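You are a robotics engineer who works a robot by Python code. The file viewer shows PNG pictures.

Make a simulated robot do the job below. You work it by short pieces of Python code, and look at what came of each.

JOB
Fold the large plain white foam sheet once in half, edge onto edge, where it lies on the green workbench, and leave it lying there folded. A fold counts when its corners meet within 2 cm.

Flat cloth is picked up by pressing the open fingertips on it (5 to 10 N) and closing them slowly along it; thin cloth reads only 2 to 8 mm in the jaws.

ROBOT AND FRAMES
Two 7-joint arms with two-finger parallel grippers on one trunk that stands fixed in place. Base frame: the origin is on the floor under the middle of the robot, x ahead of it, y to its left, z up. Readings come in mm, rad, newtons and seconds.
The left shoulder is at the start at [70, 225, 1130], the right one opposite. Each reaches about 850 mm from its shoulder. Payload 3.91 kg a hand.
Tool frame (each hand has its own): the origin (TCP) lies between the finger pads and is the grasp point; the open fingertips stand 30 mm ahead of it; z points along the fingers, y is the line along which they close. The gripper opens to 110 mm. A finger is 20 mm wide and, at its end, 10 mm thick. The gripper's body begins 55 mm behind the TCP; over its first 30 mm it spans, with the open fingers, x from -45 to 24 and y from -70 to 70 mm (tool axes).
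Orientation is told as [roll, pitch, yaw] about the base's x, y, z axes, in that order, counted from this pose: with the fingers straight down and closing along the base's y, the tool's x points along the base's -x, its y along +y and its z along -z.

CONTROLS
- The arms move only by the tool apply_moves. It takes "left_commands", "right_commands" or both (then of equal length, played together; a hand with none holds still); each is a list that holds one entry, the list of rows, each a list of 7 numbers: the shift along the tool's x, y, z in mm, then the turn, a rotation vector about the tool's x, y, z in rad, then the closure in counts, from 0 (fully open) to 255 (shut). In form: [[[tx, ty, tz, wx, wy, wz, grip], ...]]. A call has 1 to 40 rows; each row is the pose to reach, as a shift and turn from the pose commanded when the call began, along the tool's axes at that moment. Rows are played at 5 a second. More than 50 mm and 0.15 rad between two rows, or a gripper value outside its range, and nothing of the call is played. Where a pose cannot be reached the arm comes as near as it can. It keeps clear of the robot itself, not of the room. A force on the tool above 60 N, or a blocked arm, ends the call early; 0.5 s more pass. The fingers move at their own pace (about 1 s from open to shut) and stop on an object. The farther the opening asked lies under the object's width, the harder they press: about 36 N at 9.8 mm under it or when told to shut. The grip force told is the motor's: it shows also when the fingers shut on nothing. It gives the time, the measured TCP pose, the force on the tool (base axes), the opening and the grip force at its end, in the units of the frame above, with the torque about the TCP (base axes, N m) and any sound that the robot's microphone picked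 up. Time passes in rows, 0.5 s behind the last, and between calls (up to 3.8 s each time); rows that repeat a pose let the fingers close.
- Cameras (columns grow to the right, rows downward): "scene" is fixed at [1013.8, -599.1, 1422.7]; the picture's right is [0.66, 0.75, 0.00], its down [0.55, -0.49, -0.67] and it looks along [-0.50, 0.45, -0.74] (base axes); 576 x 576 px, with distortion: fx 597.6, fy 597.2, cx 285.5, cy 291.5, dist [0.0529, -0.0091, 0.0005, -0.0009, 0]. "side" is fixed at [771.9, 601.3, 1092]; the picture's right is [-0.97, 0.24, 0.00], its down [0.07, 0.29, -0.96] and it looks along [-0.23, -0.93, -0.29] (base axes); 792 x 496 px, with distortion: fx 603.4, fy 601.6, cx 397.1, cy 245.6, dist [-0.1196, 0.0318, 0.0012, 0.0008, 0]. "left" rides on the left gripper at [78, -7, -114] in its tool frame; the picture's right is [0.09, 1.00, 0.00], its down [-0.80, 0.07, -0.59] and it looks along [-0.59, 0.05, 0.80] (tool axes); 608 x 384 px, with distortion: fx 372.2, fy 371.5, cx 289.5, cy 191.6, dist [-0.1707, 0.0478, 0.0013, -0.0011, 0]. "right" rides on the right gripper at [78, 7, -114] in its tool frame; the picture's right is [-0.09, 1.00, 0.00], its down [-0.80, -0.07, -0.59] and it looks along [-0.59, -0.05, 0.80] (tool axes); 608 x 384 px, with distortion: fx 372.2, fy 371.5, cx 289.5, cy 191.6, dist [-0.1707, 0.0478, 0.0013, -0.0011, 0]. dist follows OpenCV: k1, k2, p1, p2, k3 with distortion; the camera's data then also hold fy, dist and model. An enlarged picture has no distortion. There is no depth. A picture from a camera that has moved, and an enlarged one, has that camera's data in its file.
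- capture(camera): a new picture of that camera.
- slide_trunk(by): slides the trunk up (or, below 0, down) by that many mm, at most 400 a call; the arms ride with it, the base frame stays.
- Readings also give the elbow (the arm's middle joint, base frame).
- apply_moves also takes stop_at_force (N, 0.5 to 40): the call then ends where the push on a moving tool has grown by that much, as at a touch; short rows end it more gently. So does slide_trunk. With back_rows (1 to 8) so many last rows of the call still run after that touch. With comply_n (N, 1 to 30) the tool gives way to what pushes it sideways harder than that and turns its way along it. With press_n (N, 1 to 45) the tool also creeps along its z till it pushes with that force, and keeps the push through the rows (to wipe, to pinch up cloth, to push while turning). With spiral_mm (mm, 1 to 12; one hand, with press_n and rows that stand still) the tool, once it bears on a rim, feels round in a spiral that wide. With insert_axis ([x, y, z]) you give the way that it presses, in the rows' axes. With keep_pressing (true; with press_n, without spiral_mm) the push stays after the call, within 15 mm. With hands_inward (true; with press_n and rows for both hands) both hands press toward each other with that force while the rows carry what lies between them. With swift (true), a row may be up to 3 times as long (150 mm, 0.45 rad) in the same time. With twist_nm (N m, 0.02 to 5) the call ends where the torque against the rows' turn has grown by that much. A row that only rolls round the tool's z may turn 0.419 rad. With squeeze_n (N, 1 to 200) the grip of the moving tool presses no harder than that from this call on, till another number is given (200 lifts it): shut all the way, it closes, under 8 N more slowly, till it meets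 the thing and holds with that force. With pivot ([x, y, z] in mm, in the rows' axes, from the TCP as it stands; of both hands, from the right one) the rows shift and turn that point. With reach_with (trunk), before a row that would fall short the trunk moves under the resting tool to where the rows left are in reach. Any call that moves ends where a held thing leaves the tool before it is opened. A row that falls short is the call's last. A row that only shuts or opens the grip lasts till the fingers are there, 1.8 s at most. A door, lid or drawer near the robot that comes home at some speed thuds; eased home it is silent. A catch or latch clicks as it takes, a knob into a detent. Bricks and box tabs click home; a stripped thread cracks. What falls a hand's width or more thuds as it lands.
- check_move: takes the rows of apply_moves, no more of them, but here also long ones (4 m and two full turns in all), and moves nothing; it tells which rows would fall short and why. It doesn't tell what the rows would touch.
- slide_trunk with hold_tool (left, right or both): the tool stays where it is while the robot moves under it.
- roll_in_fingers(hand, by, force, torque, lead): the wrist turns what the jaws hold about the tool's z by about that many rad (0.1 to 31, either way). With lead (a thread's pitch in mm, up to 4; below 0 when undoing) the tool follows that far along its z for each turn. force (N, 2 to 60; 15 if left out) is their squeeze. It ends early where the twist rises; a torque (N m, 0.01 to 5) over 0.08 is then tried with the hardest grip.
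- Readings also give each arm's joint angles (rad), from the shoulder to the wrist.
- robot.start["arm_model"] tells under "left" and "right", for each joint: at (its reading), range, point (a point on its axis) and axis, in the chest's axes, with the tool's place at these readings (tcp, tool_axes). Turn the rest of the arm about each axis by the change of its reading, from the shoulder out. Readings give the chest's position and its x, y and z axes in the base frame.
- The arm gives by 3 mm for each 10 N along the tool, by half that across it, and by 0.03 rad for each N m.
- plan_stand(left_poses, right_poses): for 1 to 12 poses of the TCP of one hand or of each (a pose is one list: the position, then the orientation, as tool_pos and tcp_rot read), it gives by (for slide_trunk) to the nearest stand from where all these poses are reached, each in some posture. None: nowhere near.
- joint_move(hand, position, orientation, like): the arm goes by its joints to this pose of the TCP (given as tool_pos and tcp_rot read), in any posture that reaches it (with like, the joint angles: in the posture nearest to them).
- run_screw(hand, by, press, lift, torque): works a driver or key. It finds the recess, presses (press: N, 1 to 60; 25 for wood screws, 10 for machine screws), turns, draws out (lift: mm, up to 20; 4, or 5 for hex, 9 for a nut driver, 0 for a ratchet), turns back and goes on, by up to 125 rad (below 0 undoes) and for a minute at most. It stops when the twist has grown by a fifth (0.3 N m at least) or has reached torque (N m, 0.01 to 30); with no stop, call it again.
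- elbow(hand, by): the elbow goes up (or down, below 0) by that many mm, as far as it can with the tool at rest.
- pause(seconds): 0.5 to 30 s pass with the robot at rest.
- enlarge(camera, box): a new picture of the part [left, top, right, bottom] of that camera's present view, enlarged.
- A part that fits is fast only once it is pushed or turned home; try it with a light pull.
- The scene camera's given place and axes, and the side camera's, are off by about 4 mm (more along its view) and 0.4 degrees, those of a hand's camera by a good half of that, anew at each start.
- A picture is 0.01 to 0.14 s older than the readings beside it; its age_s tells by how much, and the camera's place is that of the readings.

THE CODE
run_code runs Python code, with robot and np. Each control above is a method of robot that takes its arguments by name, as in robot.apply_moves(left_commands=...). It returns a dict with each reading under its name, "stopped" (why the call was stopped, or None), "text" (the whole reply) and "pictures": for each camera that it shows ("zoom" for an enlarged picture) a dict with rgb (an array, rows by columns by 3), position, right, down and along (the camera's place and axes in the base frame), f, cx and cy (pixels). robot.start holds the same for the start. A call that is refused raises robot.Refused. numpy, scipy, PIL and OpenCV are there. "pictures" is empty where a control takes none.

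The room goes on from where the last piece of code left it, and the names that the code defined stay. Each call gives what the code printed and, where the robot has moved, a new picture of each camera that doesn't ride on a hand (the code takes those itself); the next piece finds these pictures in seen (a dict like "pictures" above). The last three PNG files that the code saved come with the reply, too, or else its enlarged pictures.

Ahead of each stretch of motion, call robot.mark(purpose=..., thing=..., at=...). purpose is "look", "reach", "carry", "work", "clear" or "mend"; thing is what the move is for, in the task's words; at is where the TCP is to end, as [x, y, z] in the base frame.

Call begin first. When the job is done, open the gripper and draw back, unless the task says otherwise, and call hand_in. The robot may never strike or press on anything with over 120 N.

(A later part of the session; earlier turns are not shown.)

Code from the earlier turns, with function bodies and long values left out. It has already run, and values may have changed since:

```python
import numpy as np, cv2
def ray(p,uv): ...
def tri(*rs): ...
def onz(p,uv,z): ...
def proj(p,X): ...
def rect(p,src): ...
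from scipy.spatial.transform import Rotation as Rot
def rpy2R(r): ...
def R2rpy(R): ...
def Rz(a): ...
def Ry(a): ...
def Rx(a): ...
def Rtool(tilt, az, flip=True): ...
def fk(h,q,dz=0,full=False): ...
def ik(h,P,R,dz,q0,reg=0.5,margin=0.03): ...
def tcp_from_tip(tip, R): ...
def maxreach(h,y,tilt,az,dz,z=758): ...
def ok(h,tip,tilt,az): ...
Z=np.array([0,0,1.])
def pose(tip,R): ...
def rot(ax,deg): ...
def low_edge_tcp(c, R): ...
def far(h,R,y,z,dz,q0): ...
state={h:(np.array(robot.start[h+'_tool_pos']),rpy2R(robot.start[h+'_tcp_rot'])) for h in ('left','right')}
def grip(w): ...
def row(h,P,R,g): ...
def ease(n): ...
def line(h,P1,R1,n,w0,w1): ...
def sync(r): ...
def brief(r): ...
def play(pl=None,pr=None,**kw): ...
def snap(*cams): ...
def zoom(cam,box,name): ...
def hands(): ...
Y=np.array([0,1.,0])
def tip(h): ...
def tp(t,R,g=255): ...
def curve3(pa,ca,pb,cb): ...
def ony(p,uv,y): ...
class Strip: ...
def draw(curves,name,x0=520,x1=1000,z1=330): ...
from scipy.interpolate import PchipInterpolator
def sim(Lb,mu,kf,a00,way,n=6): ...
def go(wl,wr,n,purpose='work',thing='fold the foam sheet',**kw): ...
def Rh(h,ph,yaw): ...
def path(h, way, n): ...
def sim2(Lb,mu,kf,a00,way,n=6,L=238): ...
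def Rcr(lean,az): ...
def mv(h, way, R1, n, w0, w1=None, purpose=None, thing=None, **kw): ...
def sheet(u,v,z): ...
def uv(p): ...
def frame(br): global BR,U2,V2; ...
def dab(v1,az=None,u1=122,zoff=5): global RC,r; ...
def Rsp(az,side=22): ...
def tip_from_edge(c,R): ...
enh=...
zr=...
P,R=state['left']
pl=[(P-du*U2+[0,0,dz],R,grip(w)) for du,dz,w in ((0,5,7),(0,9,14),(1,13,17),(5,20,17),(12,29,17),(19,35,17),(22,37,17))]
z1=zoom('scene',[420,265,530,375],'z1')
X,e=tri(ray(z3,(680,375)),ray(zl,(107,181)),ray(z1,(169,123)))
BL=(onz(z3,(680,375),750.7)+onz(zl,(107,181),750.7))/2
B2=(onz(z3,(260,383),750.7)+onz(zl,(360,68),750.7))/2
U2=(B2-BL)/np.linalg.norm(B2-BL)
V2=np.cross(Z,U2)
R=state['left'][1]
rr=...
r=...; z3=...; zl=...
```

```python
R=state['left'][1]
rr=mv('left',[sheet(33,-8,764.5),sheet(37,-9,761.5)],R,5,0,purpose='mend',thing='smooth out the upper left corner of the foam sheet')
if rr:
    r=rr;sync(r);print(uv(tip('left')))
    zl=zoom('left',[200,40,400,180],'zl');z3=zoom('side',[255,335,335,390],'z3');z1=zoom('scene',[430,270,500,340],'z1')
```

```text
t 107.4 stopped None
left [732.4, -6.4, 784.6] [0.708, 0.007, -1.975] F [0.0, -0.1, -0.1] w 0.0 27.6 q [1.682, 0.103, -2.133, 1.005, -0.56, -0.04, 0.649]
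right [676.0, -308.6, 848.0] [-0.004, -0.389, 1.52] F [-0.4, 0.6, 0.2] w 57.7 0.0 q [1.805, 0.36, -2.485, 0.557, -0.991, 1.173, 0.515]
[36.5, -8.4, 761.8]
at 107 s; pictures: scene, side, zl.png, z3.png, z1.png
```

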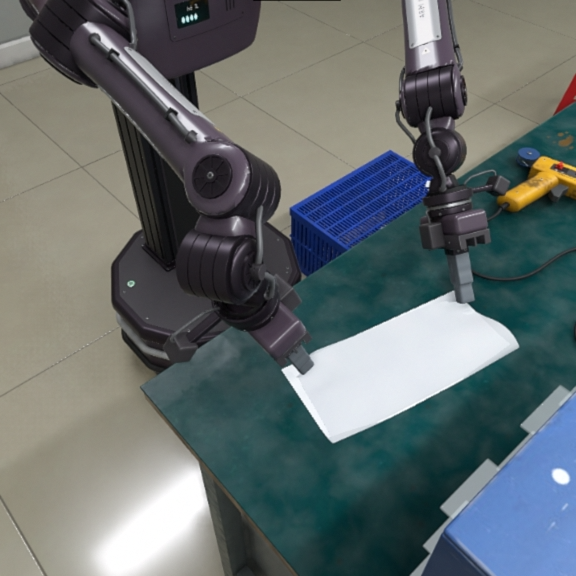

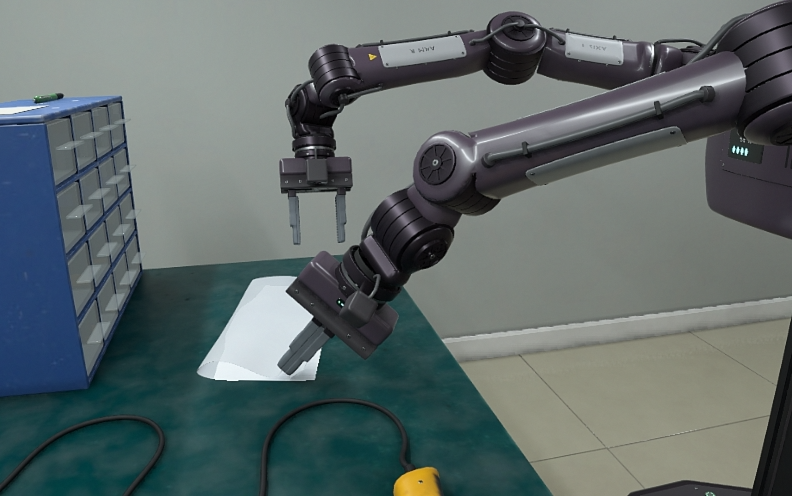

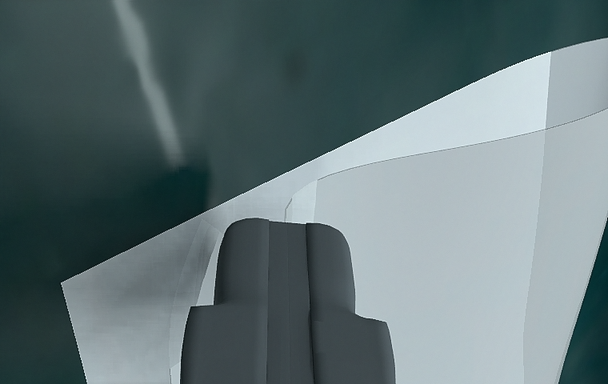

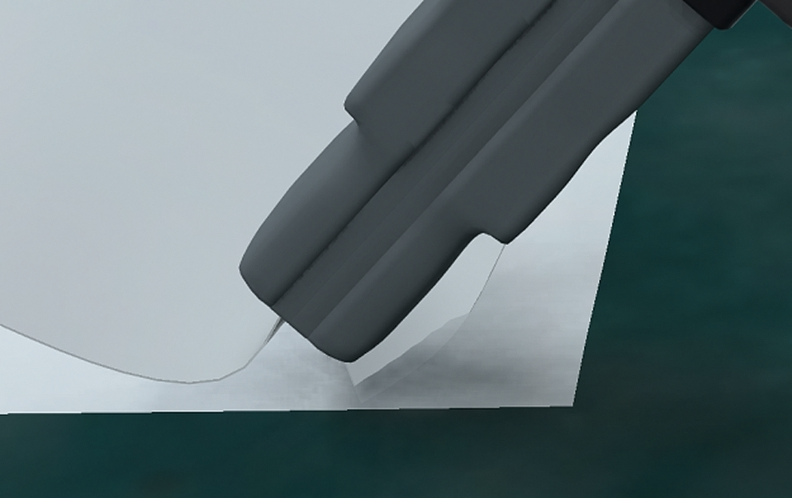

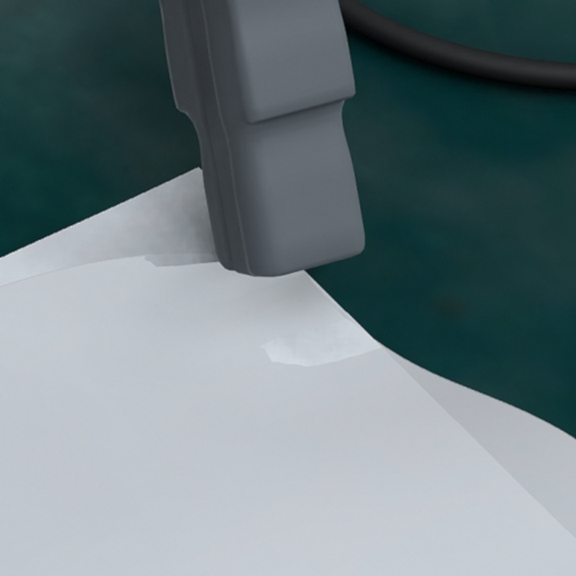

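```python
R=state['left'][1]
rr=mv('left',[sheet(35,-9,769),sheet(33,-9,783)],R,4,0,purpose='mend',thing='smooth out the upper left corner of the foam sheet')
if rr:
    r=rr;sync(r);print(uv(tip('left')))
    zl=zoom('left',[200,40,400,180],'zl');z3=zoom('side',[255,335,335,390],'z3');z1=zoom('scene',[430,270,500,340],'z1')
```

```text
t 108.7 stopped None
left [728.8, -6.7, 804.4] [0.708, 0.007, -1.975] F [0.6, -0.3, 0.3] w 0.0 27.8 q [1.723, 0.124, -2.11, 1.052, -0.595, -0.045, 0.66]
right [676.0, -308.7, 848.1] [-0.004, -0.389, 1.52] F [0.7, 0.5, 0.0] w 57.7 0.1 q [1.805, 0.36, -2.485, 0.557, -0.991, 1.173, 0.515]
[33.0, -9.4, 781.6]
at 109 s; pictures: scene, side, zl.png, z3.png, z1.png
```

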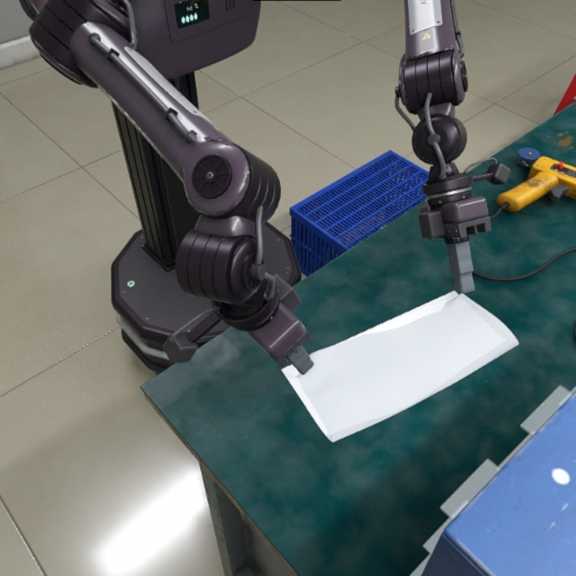

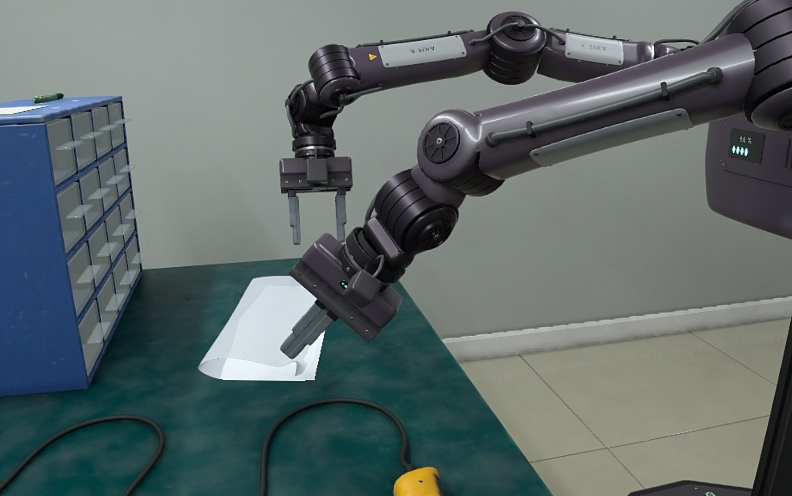

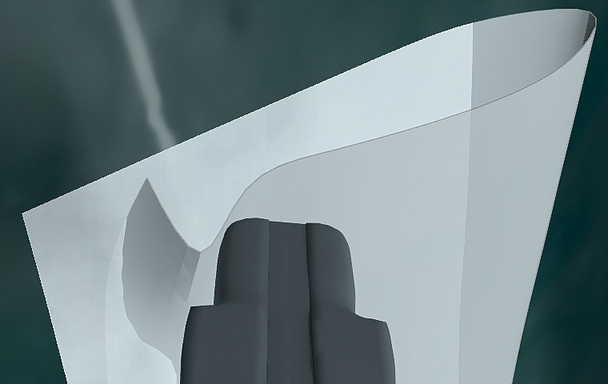

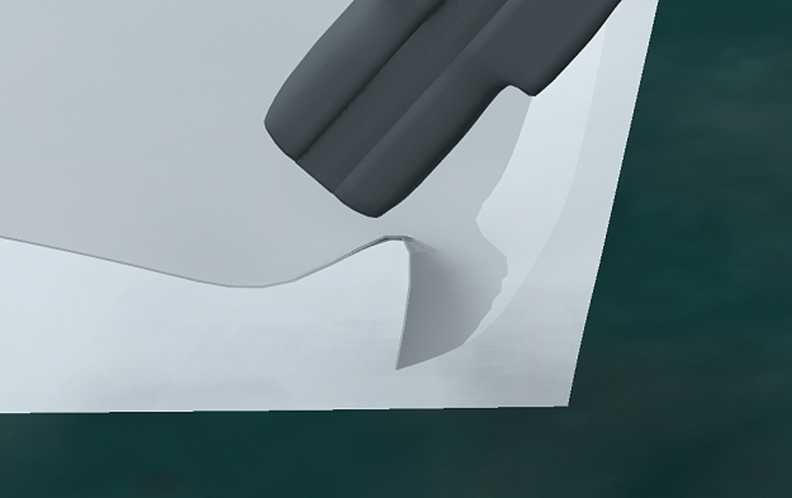

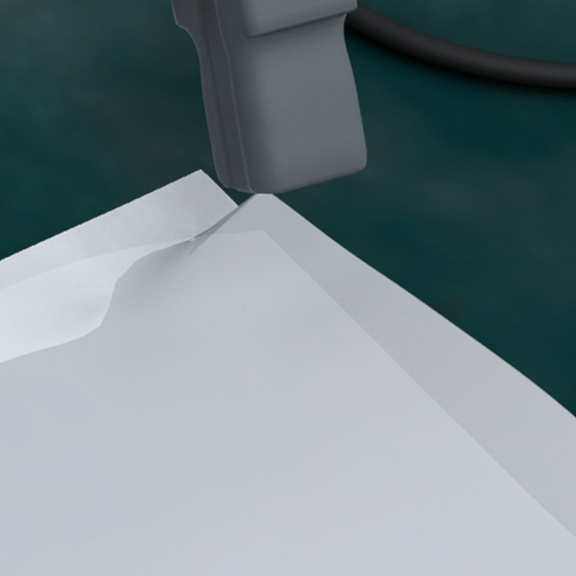

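```python
R=state['left'][1]
rr=mv('left',[sheet(32.5,-9,777),sheet(34.5,-9.5,773.5),sheet(38.5,-10,770.5),sheet(42,-10.5,766.5),sheet(44,-11,761.5)],R,10,0,purpose='mend',thing='smooth out the upper left corner of the foam sheet')
if rr:
    r=rr;sync(r);print(uv(tip('left')))
    zl=zoom('left',[170,40,400,190],'zl');z3=zoom('side',[255,335,335,390],'z3');enh(z3)
```

```text
t 111.0 stopped None
left [739.1, -10.0, 783.7] [0.708, 0.007, -1.975] F [-0.1, 0.1, 0.3] w 0.0 28.1 q [1.667, 0.079, -2.121, 0.955, -0.567, -0.026, 0.632]
right [676.1, -308.8, 848.1] [-0.004, -0.389, 1.52] F [0.7, 0.2, 0.2] w 57.7 0.0 q [1.805, 0.36, -2.485, 0.557, -0.991, 1.173, 0.515]
[43.8, -10.5, 760.9]
at 111 s; pictures: scene, side, zl.png, z3.png, enh.png
```

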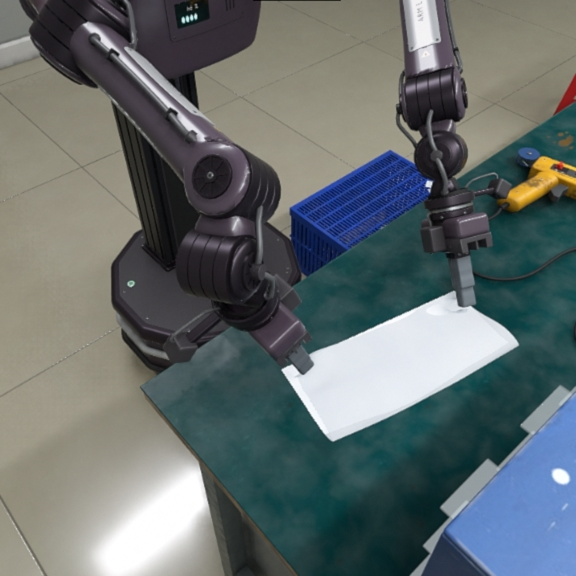

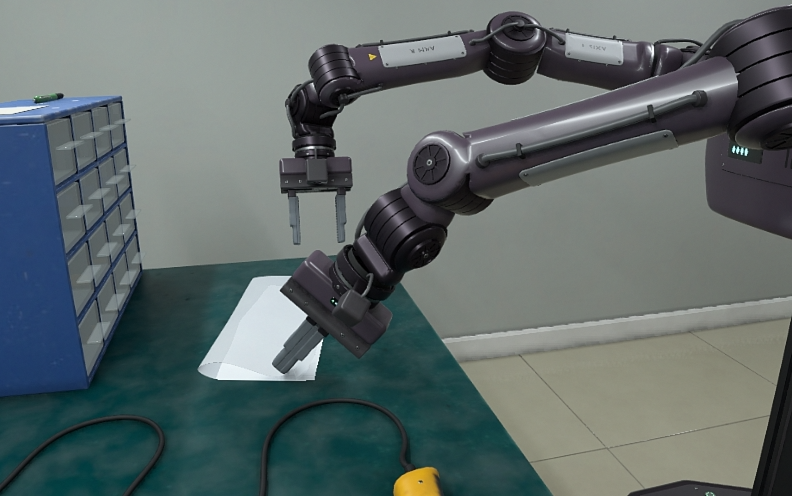

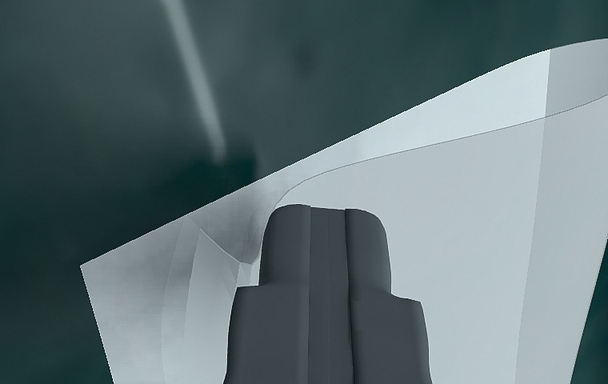

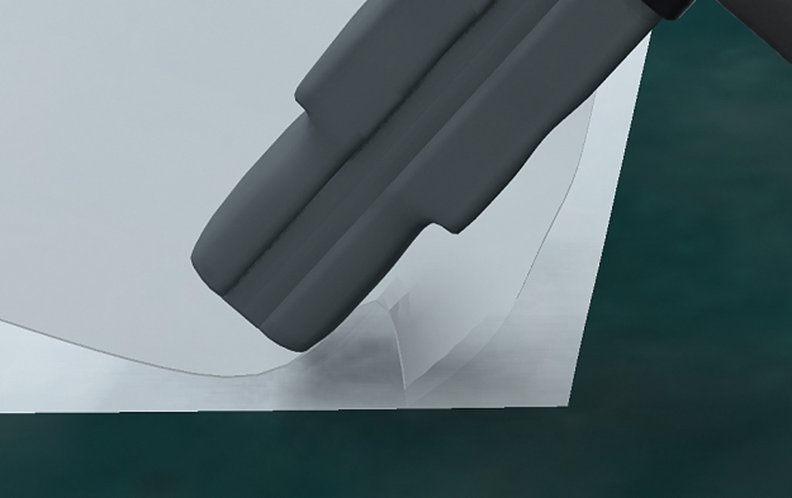

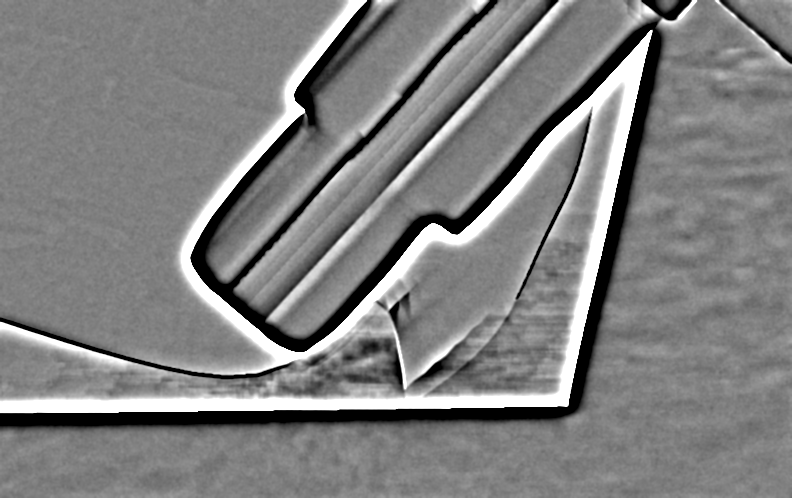

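```python
R=state['left'][1]
rr=mv('left',[sheet(43,-10,770),sheet(38,-9.5,781),sheet(30.5,-9,781)],R,6,0,purpose='mend',thing='smooth out the upper left corner of the foam sheet')
if rr:
    r=rr;sync(r);print(uv(tip('left')))
    zl=zoom('left',[170,40,400,190],'zl');z3=zoom('side',[255,335,335,390],'z3')
```

```text
t 112.7 stopped None
left [727.1, -6.9, 803.9] [0.708, 0.007, -1.975] F [0.5, -0.9, -0.5] w 0.0 27.3 q [1.723, 0.127, -2.117, 1.065, -0.59, -0.052, 0.665]
right [676.0, -308.8, 848.1] [-0.004, -0.389, 1.52] F [0.1, 0.2, 0.2] w 57.7 0.0 q [1.799, 0.361, -2.482, 0.555, -0.99, 1.168, 0.515]
[31.4, -9.9, 781.1]
at 113 s; pictures: scene, side, zl.png, z3.png
```

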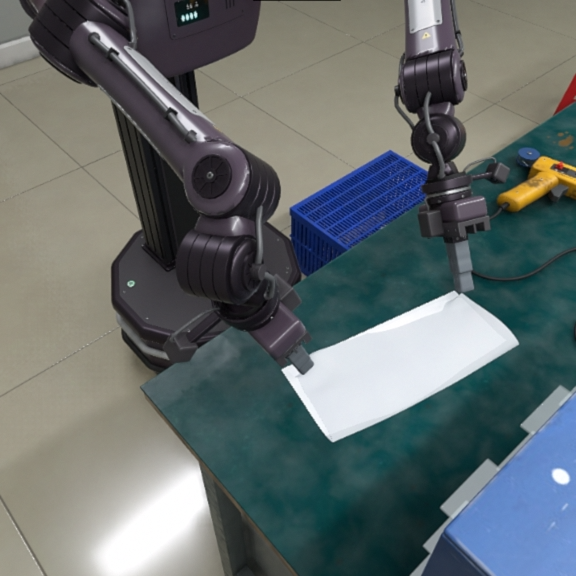

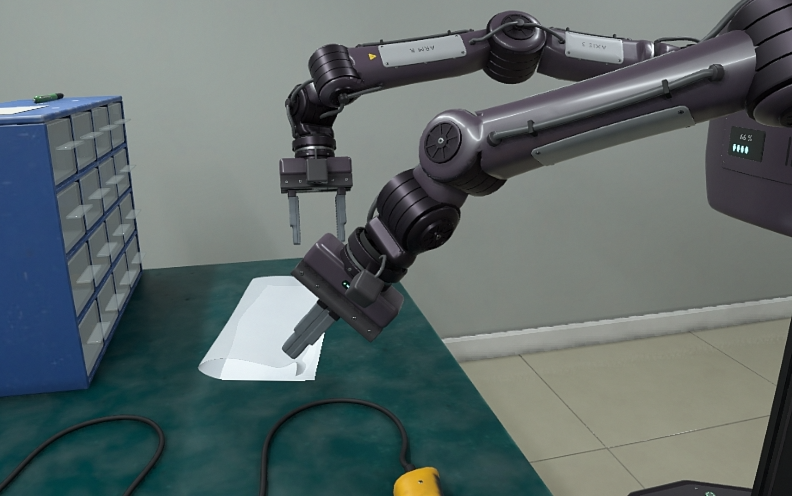

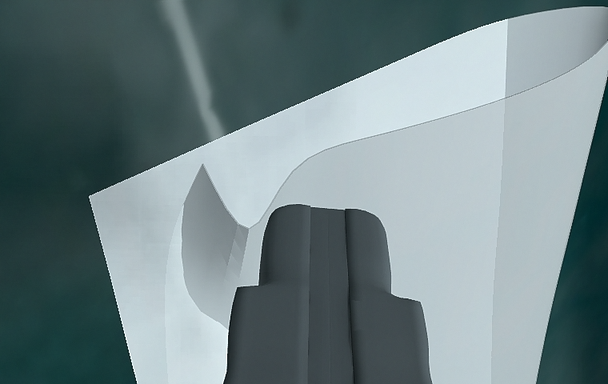

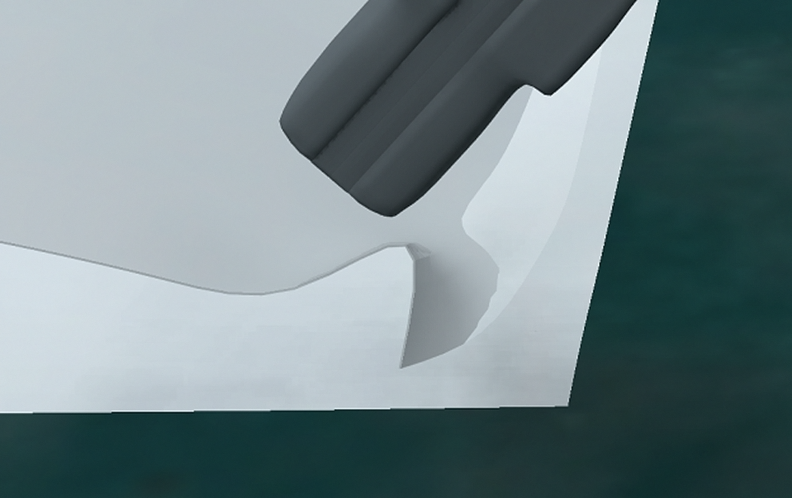

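```python
R=state['left'][1]
rr=mv('left',[sheet(28.7,-9,777.5),sheet(28.7,-9,771.5),sheet(31.5,-9.3,769),sheet(35,-9.8,766.5),sheet(38,-10.2,763.5)],R,12,0,purpose='mend',thing='smooth out the upper left corner of the foam sheet')
if rr:
    r=rr;sync(r);print(uv(tip('left')))
    zl=zoom('left',[170,40,400,190],'zl');z3=zoom('side',[255,335,335,390],'z3');z1=zoom('scene',[430,270,500,340],'z1')
```

```text
t 115.3 stopped None
left [734.1, -7.9, 786.2] [0.708, 0.007, -1.975] F [-0.6, 0.7, -0.4] w 0.0 27.8 q [1.677, 0.101, -2.124, 1.002, -0.565, -0.045, 0.644]
right [676.0, -308.7, 848.1] [-0.004, -0.389, 1.52] F [0.7, 0.0, 1.0] w 57.7 0.1 q [1.799, 0.361, -2.482, 0.555, -0.99, 1.168, 0.515]
[38.4, -9.5, 763.4]
at 115 s; pictures: scene, side, zl.png, z3.png, z1.png
```

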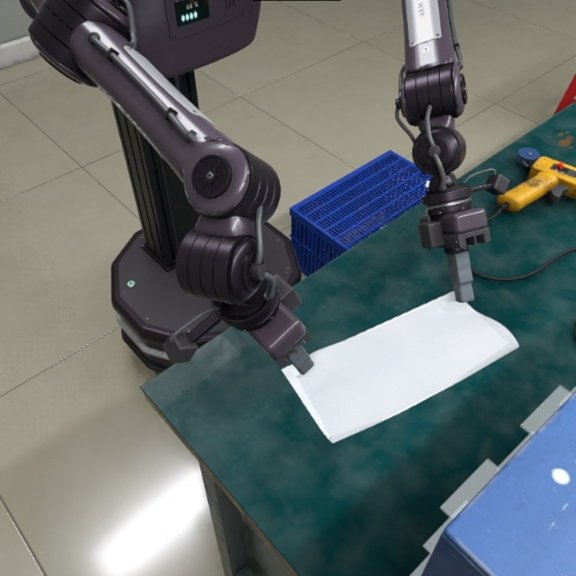

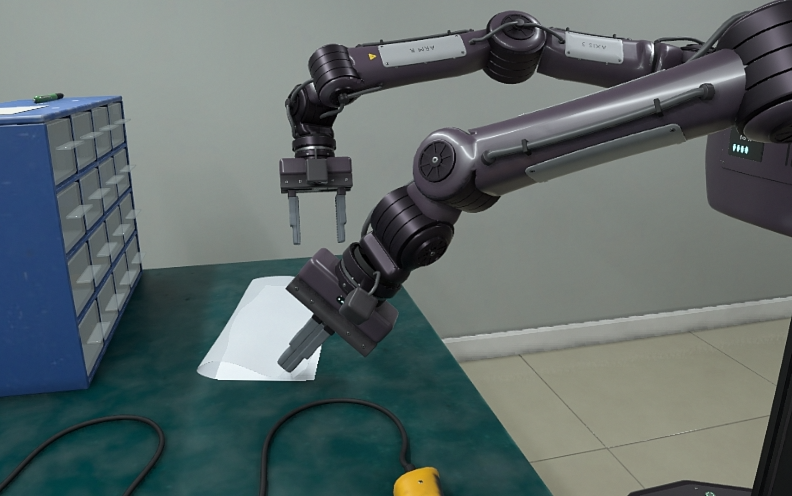

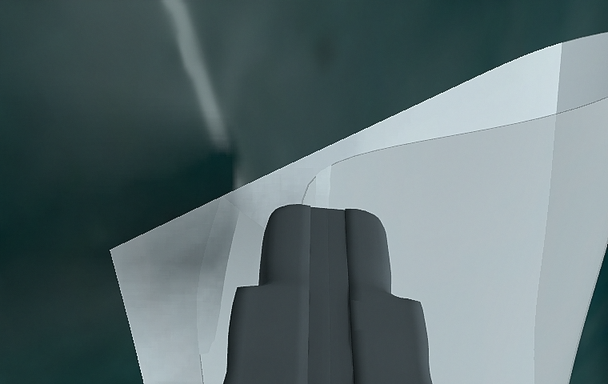

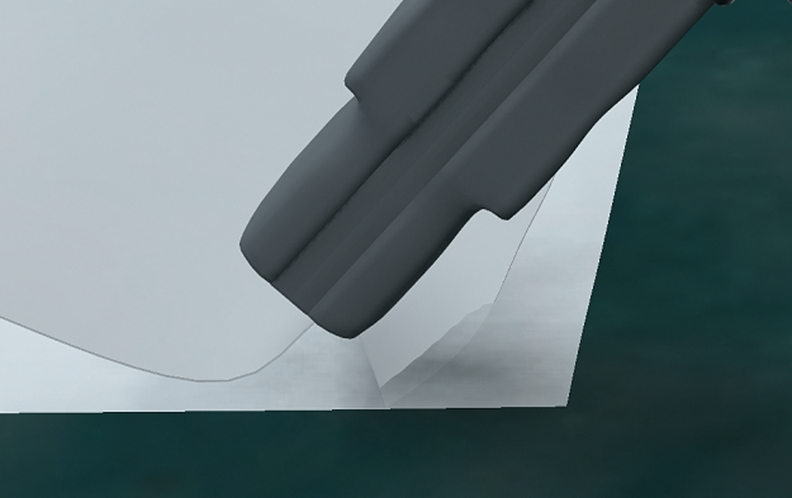

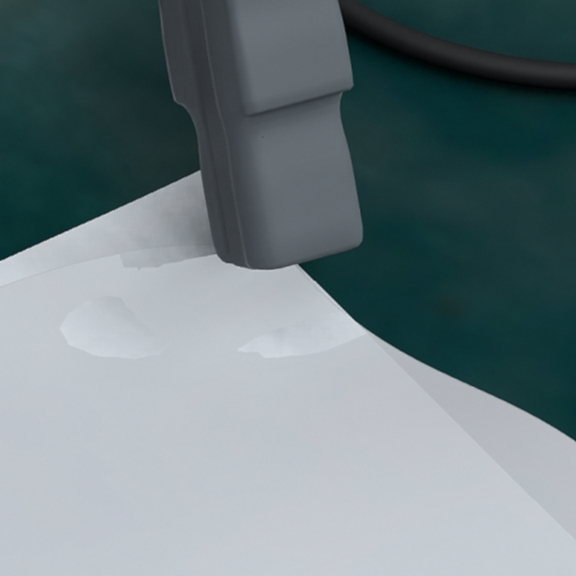

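```python
P,R=state['left']
robot.mark(purpose='mend',thing='smooth out the upper left corner of the foam sheet',at=[float(x) for x in P+4*U2+[0,0,-5]])
pl=[(P+du*U2+[0,0,dz],R,255) for du,dz in ((1.5,-1),(3,-2),(4,-3),(4,-3),(4,-3))]
r=play(pl,None,press_n=6,insert_axis=[float(x) for x in R.T@[0,0,-1]]);sync(r);print(uv(tip('left')))
zl=zoom('left',[170,40,400,190],'zl');z3=zoom('side',[255,335,335,390],'z3');enh(z3)
```

```text
t 116.6 stopped None
left [736.0, -10.2, 780.7] [0.714, 0.005, -1.975] F [-1.8, 1.2, 6.7] w 0.0 28.7 q [1.653, 0.082, -2.128, 0.958, -0.55, -0.038, 0.63]
right [675.3, -308.5, 848.4] [-0.008, -0.39, 1.52] F [-0.8, -0.1, 0.2] w 57.7 0.1 q [1.798, 0.358, -2.485, 0.552, -0.986, 1.173, 0.517]
[40.9, -11.4, 758.0]
at 117 s; pictures: scene, side, zl.png, z3.png, enh.png
```

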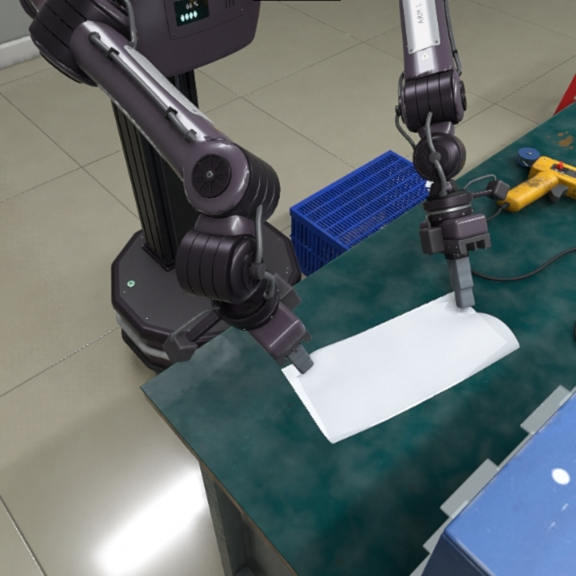

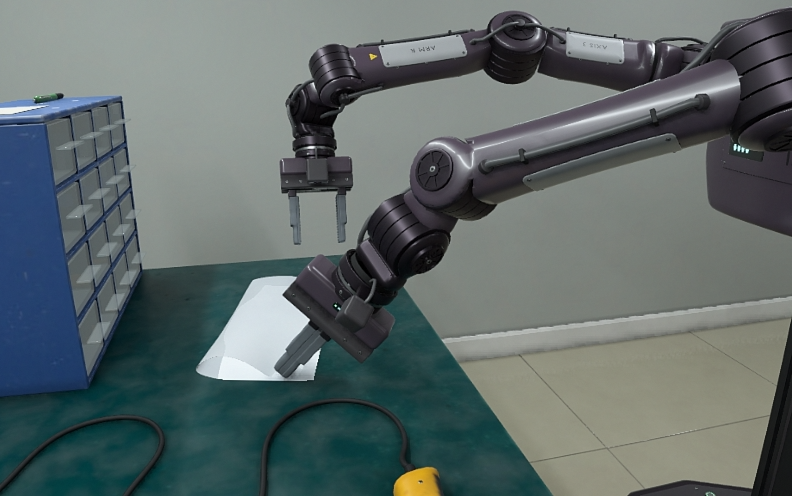

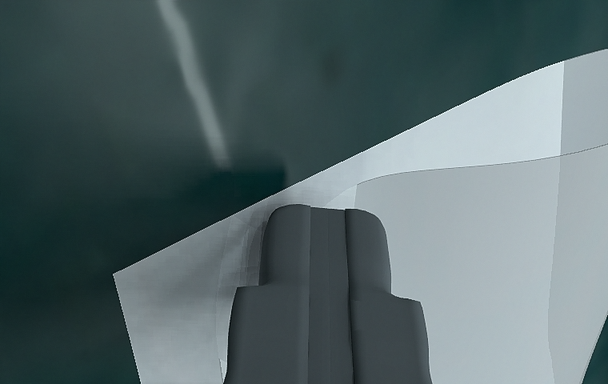

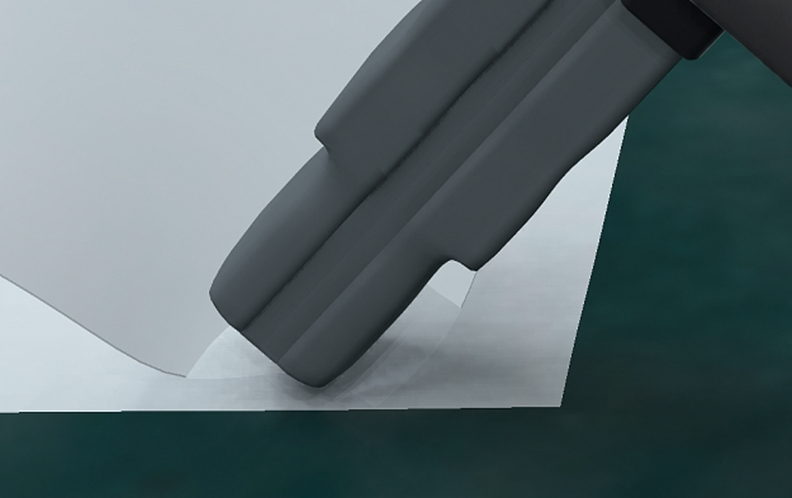

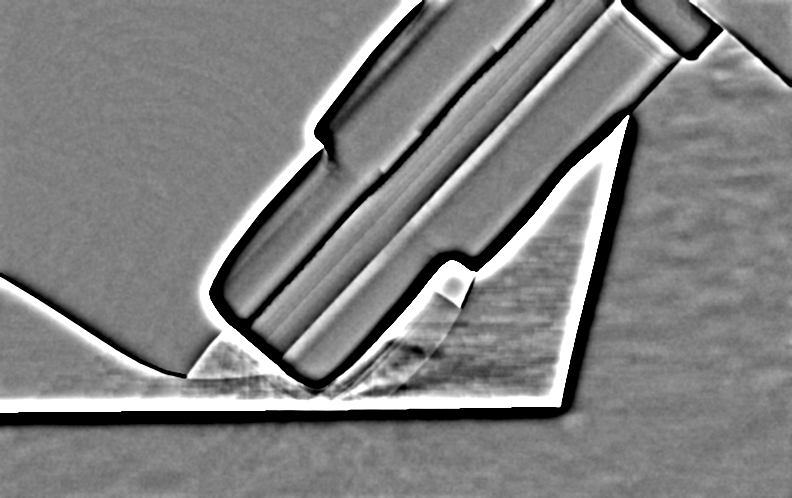

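```python
P,R=state['left']
robot.mark(purpose='clear',thing='upper left corner of the foam sheet',at=[float(x) for x in P-30*U2+8*V2+[0,0,40]])
pl=[(P-du*U2+dv*V2+[0,0,dz],R,255) for du,dv,dz in ((0,0,4),(1,0,6.5),(5,0.5,6.7),(10,1,6.7),(15,1.5,6.7),(19,2,7.5),(21,2.5,13),(24,4,24),(28,6,36),(30,8,42))]
r=play(pl,None);sync(r);print(uv(tip('left')))
zl=zoom('left',[180,20,440,200],'zl');z3=zoom('side',[190,310,340,400],'z3');z1=zoom('scene',[420,265,530,375],'z1')
```

```text
t 119.0 stopped None
left [708.6, 6.1, 817.3] [0.708, 0.008, -1.975] F [-0.5, 0.2, -0.7] w 0.0 27.7 q [1.761, 0.218, -2.077, 1.208, -0.625, -0.106, 0.667]
right [676.0, -308.6, 848.1] [-0.005, -0.388, 1.52] F [0.7, -0.1, -0.1] w 57.7 0.1 q [1.799, 0.36, -2.482, 0.555, -0.988, 1.169, 0.515]
[10.6, -0.9, 794.5]
at 119 s; pictures: scene, side, zl.png, z3.png, z1.png
```

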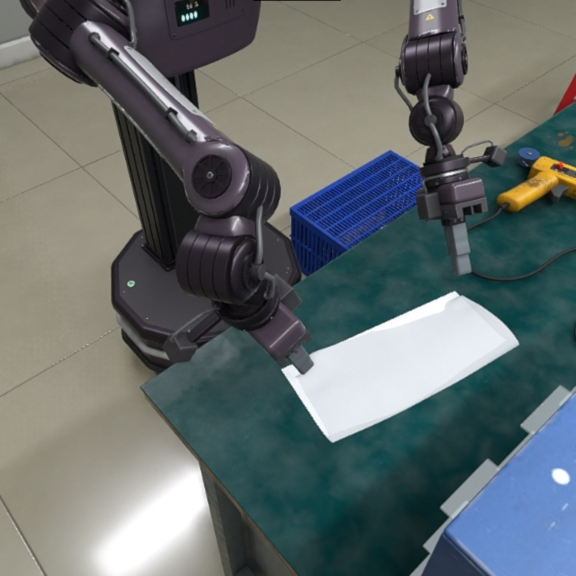

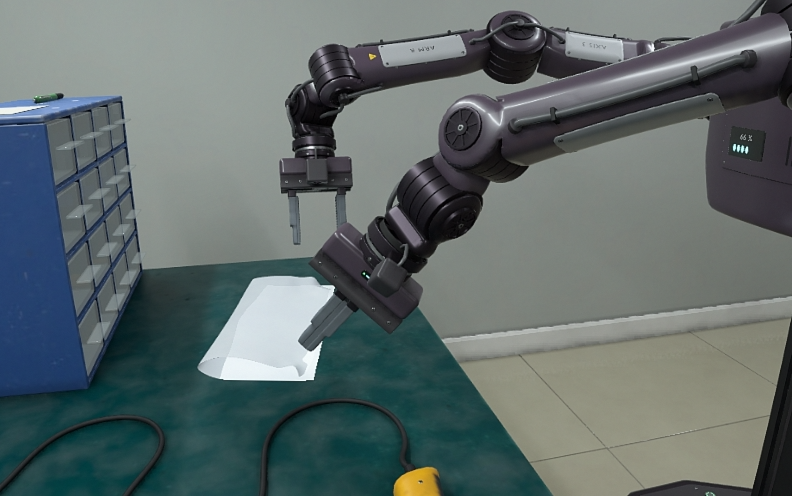

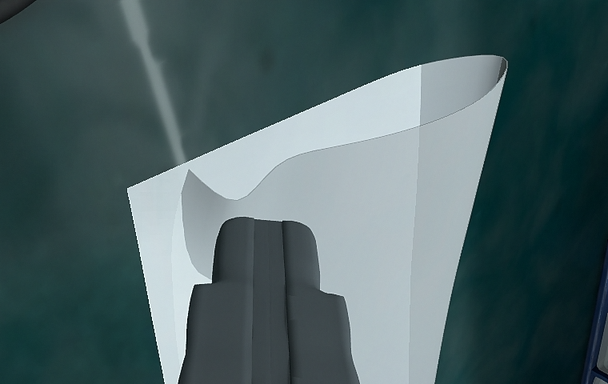

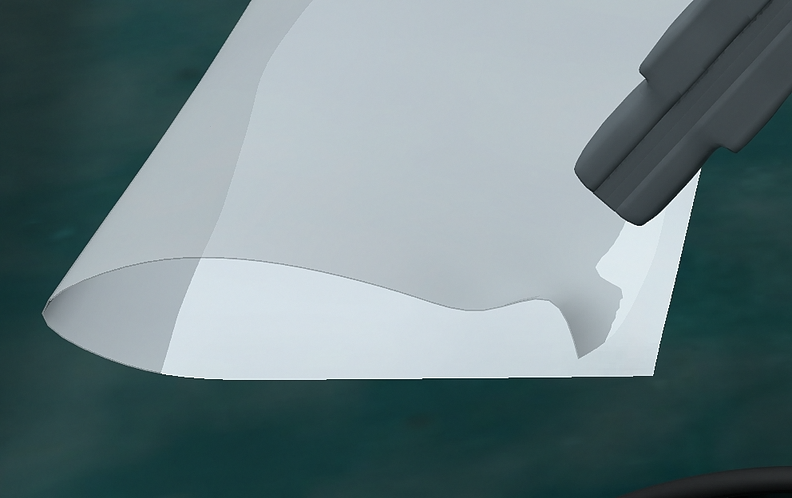

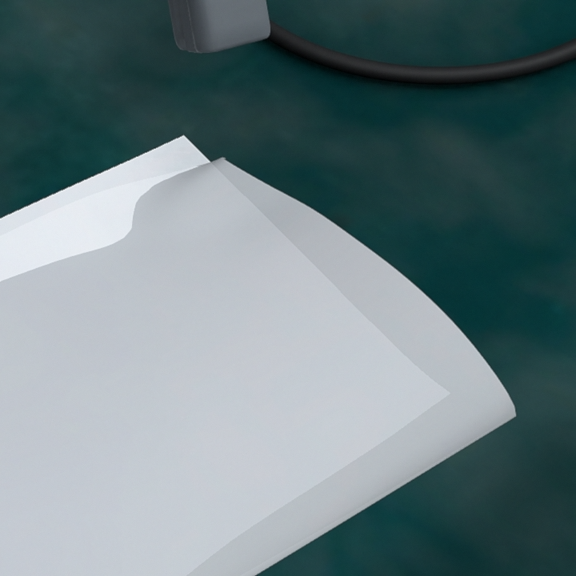

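```python
def gapL(b3,bl,t3,tl):
    B=tri(ray(z3,b3),ray(zl,bl))[0];T=tri(ray(z3,t3),ray(zl,tl))[0];print('left',B,T,'gap',np.linalg.norm(T-B),uv(B),uv(T))
    print(' on table',np.linalg.norm(onz(z3,t3,753)-onz(z3,b3,750.7)),np.linalg.norm(onz(zl,tl,753)-onz(zl,bl,750.7)))
gapL((654,376),(127,188),(579,359),(188,169))
print('apex',uv(tri(ray(z3,(545,299)),ray(zl,(236,200)),ray(z1,(224,158)))[0]),'fold end',uv(tri(ray(z3,(42,315)),ray(zl,(507,60)),ray(z1,(516,416)))[0]))
print('top',[uv(p) for p in curve3(zl,[(330,147),(380,136),(420,125),(470,103)],z3,[(470,310),(400,294),(330,275),(260,261),(200,257),(140,263),(90,279),(48,304)])])
print('edge',[uv(onz(z3,u,752)) for u in ((605,342),(630,310),(650,270),(662,220))])
zr=zoom('right',[200,20,420,200],'zr');enh(zr)
```

```text
left [721.65   3.1  752.74] [737.06   0.35 757.3 ] gap 16.300034896435903 [4.9, 2.5, 752.7] [20.5, 2.9, 757.3]
 on table 17.116719242852756 17.312475872881
apex [28.8, -7.0, 765.5] fold end [136.9, -3.1, 767.3]
top [[56.6, -0.3, 771.3], [71.5, -1.4, 775.4], [84.2, -2.0, 778.4], [103.9, -2.0, 780.1]]
edge [[16.9, -13.5, 752.0], [12.9, -27.8, 752.0], [10.2, -46.6, 752.0], [9.8, -71.6, 752.0]]
at 119 s; pictures: zr.png, enh.png
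```

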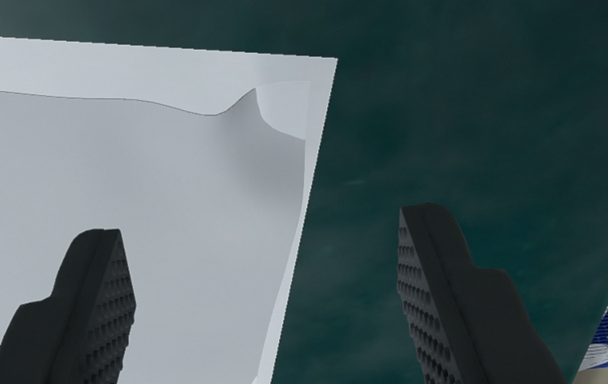

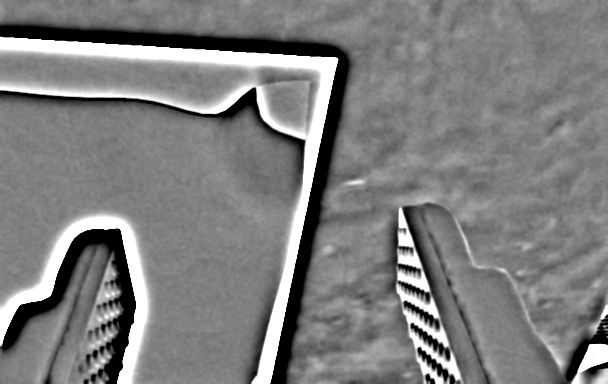

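```python
print('right gap',np.linalg.norm(onz(zr,(338,59),750.5)-onz(zr,(310,80),752)))
BL=np.array([721.7,1.2,750.7]);BR=onz(zr,(338,59),750.5)+[2.5,0,0];frame(BR);print(BR,U2)
def Rcl(lean,az): return Rz(az)@rot(Y,-lean)@np.column_stack([[0,1,0],[1,0,0],[0,0,-1]])
def offs(lean,az): return Rz(az)@np.array([9.5*np.cos(np.radians(lean)),0,9.5*np.sin(np.radians(lean))])
for v in (-22,-35):
  for lean in (47,51):
    for h,R,az in (('left',Rcl(lean,-19),-19),('right',Rcr(lean,6),6)):
        p=tp(sheet(122,v,751)+offs(lean,az),R);p0=tp(sheet(100,v,800)+offs(lean,az),R)
        print(h,v,lean,p[0],robot.check_move(**{h+'_commands':[[row(h,*p0),row(h,*p)]]})['text'][:190])
```

```text
right gap 9.08276273688629
[ 657.05 -293.41  750.5 ] [ 0.98 -0.21  0.  ]
left -22 47 [821.53 -41.4  778.41] left hand would fall short: row 2 (row 2: joint 3 at its end (1 is at the shoulder); short by 33.0 mm and 0.0 rad; the last pose is in reach with the trunk moved by -100.0 mm; with reach_wit
right -22 47 [820.77 -48.05 778.41] right hand would fall short: row 2 (row 2: the arm would meet the other arm; short by 48.0 mm and 0.0 rad; the last pose is in reach with the trunk moved by -50.0 mm; with reach_with the rob
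left -22 51 [819.76 -40.79 777.26] left hand would fall short: row 2 (row 2: joint 3, 4 at its end (1 is at the shoulder); short by 17.0 mm and 0.0 rad; the last pose is in reach with the trunk moved by -50.0 mm; with reach_w
right -22 51 [818.91 -48.25 777.26] every row is in reach
left -35 47 [818.74 -54.1  778.41] left hand would fall short: row 2 (row 2: joint 3 at its end (1 is at the shoulder); short by 37.0 mm and 0.0 rad; the last pose is in reach with the trunk moved by -100.0 mm; with reach_wit
right -35 47 [817.99 -60.75 778.41] every row is in reach
left -35 51 [816.97 -53.49 777.26] left hand would fall short: row 2 (row 2: joint 3 at its end (1 is at the shoulder); short by 20.0 mm and 0.0 rad; the last pose is in reach with the trunk moved by -50.0 mm; with reach_with
right -35 51 [816.12 -60.95 777.26] every row is in reach
at 119 s; pictures: scene, side
```

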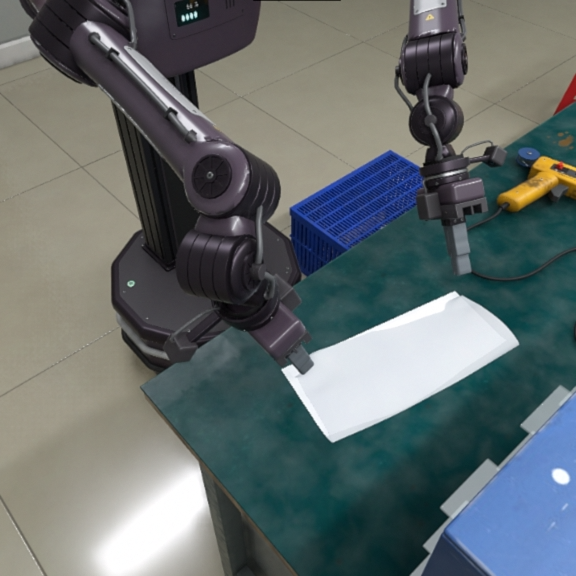

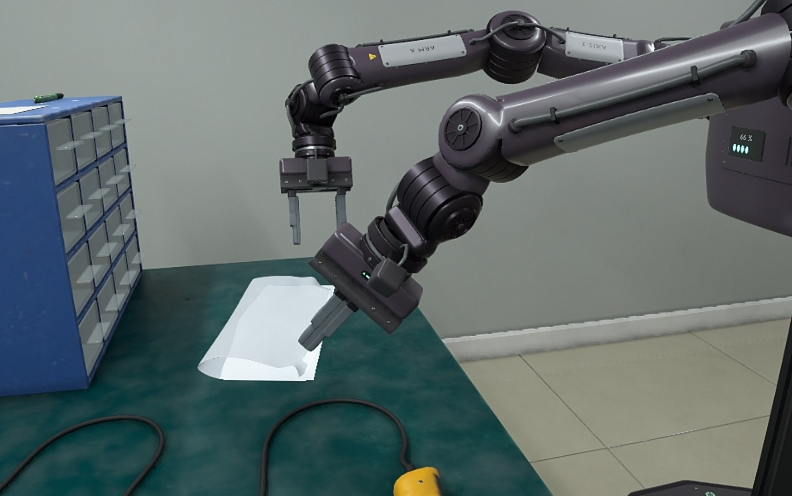

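```python
def pth(h,way,R1,n,w0,w1):
    P,R=state[h];way=np.array([P+30*R[:,2]]+list(way),float)
    d=np.r_[0,np.cumsum(np.linalg.norm(np.diff(way,axis=0),axis=1)+1e-3)];f=PchipInterpolator(d/d[-1],way)
    rv=Rot.from_matrix(R1@R.T).as_rotvec()
    return [tp(f(s),Rot.from_rotvec(rv*s).as_matrix()@R,grip(w0+(w1-w0)*min(1,s*1.6))) for s in ease(n)]
LEAN=50;RC=Rcr(LEAN,3);off=offs(LEAN,3)
RLw=rot(V2,16)@state['left'][1]
pl=pth('left',[[690,40,850],[610,130,930]],RLw,17,0,110)
pr=pth('right',[[735,-210,840],[810,-85,825],sheet(120,-28,790)+off],RC,17,57,0)
c=robot.check_move(left_commands=[[row('left',*p) for p in pl]],right_commands=[[row('right',*p) for p in pr]])['text'];print(c)
if 'every row' in c:
    robot.mark(purpose='reach',thing='left end of the fold of the foam sheet',at=[float(x) for x in pr[-1][0]])
    r=play(pl,pr);sync(r);print(uv(tip('right')))
    z3=zoom('side',[180,290,340,400],'z3');z1=zoom('scene',[270,250,540,470],'z1')
```

```text
every row is in reach
t 123.5 stopped None
left [600.5, 133.8, 958.0] [0.436, -0.046, -1.972] F [1.1, -0.1, -0.1] w 110.0 0.1 q [2.175, 0.621, -2.014, 1.627, -1.066, 0.26, 0.677]
right [815.7, -52.4, 816.5] [-0.868, 0.005, 1.625] F [-0.3, -0.9, -0.4] w 0.0 24.8 q [1.592, -0.03, -2.124, 0.595, -0.59, -0.126, 0.759]
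[125.4, -26.2, 797.1]
at 124 s; pictures: scene, side, z3.png, z1.png
```

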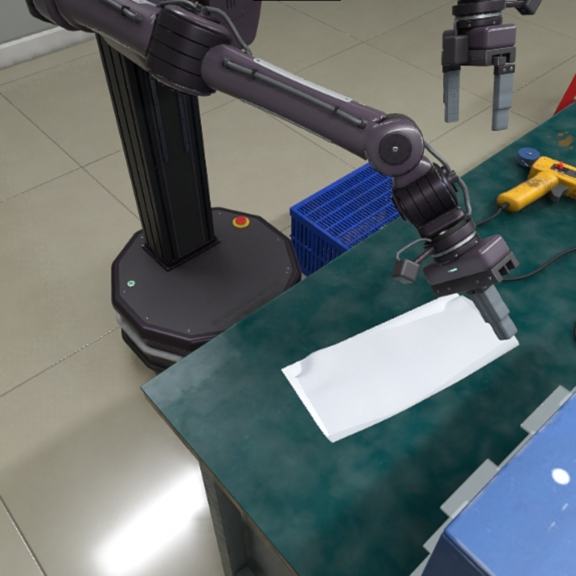

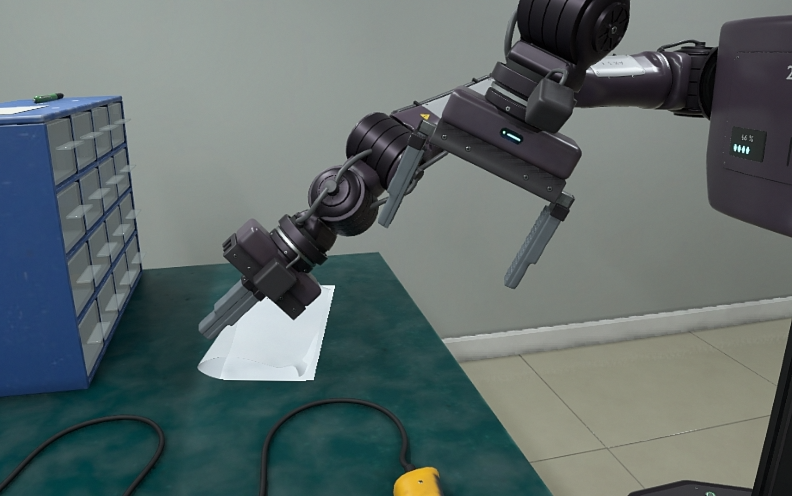

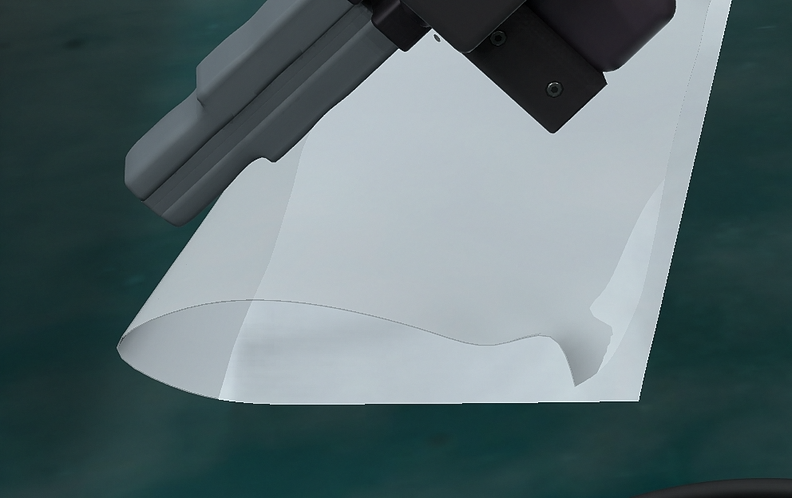

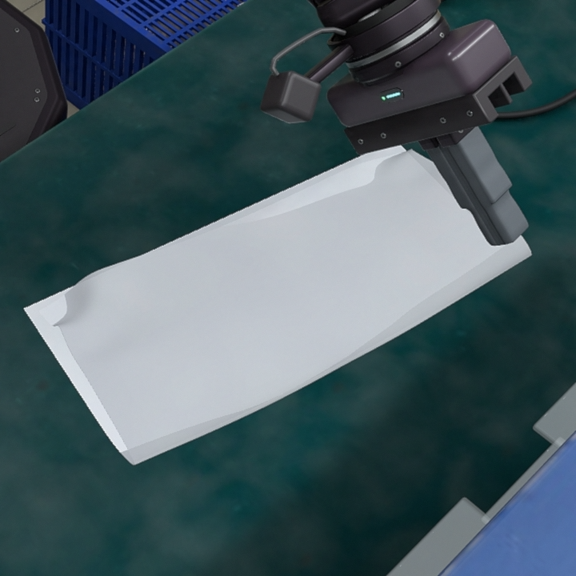

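```python
rr=mv('right',[sheet(121,-26,772)+off,sheet(124,-26,755.5)+off],RC,7,0,purpose='work',thing='crease the fold of the foam sheet')
if rr:
    r=rr;sync(r);print('hover',uv(tip('right')))
    P,R=state['right'];dz=759.5-tip('right')[2]
    r=play(None,[(P+[0,0,dz],R,255)]*4,press_n=6,insert_axis=[float(x) for x in R.T@[0,0,-1]]);sync(r);print('pressed',uv(tip('right')))
    z3=zoom('side',[180,290,340,400],'z3');z1=zoom('scene',[270,250,540,470],'z1')
```

```text
t 126.2 stopped None
left [600.5, 134.3, 958.0] [0.436, -0.046, -1.97] F [-0.5, 0.2, 0.5] w 110.0 0.1 q [2.175, 0.621, -2.014, 1.627, -1.066, 0.26, 0.677]
right [821.2, -50.1, 781.5] [-0.877, -0.004, 1.618] F [0.6, -0.3, 0.4] w 0.0 25.4 q [1.485, -0.098, -2.133, 0.433, -0.529, -0.103, 0.726]
hover [130.4, -22.7, 762.3]
t 127.2 stopped None
left [599.6, 135.1, 958.8] [0.436, -0.045, -1.969] F [-0.5, -0.6, 0.2] w 110.0 0.1 q [2.173, 0.621, -2.014, 1.625, -1.066, 0.26, 0.677]
right [820.9, -50.4, 778.0] [-0.885, -0.006, 1.617] F [-1.9, 0.0, 6.2] w 0.0 25.0 q [1.459, -0.12, -2.136, 0.382, -0.515, -0.093, 0.714]
pressed [130.3, -23.0, 759.0]
at 127 s; pictures: scene, side, z3.png, z1.png
```

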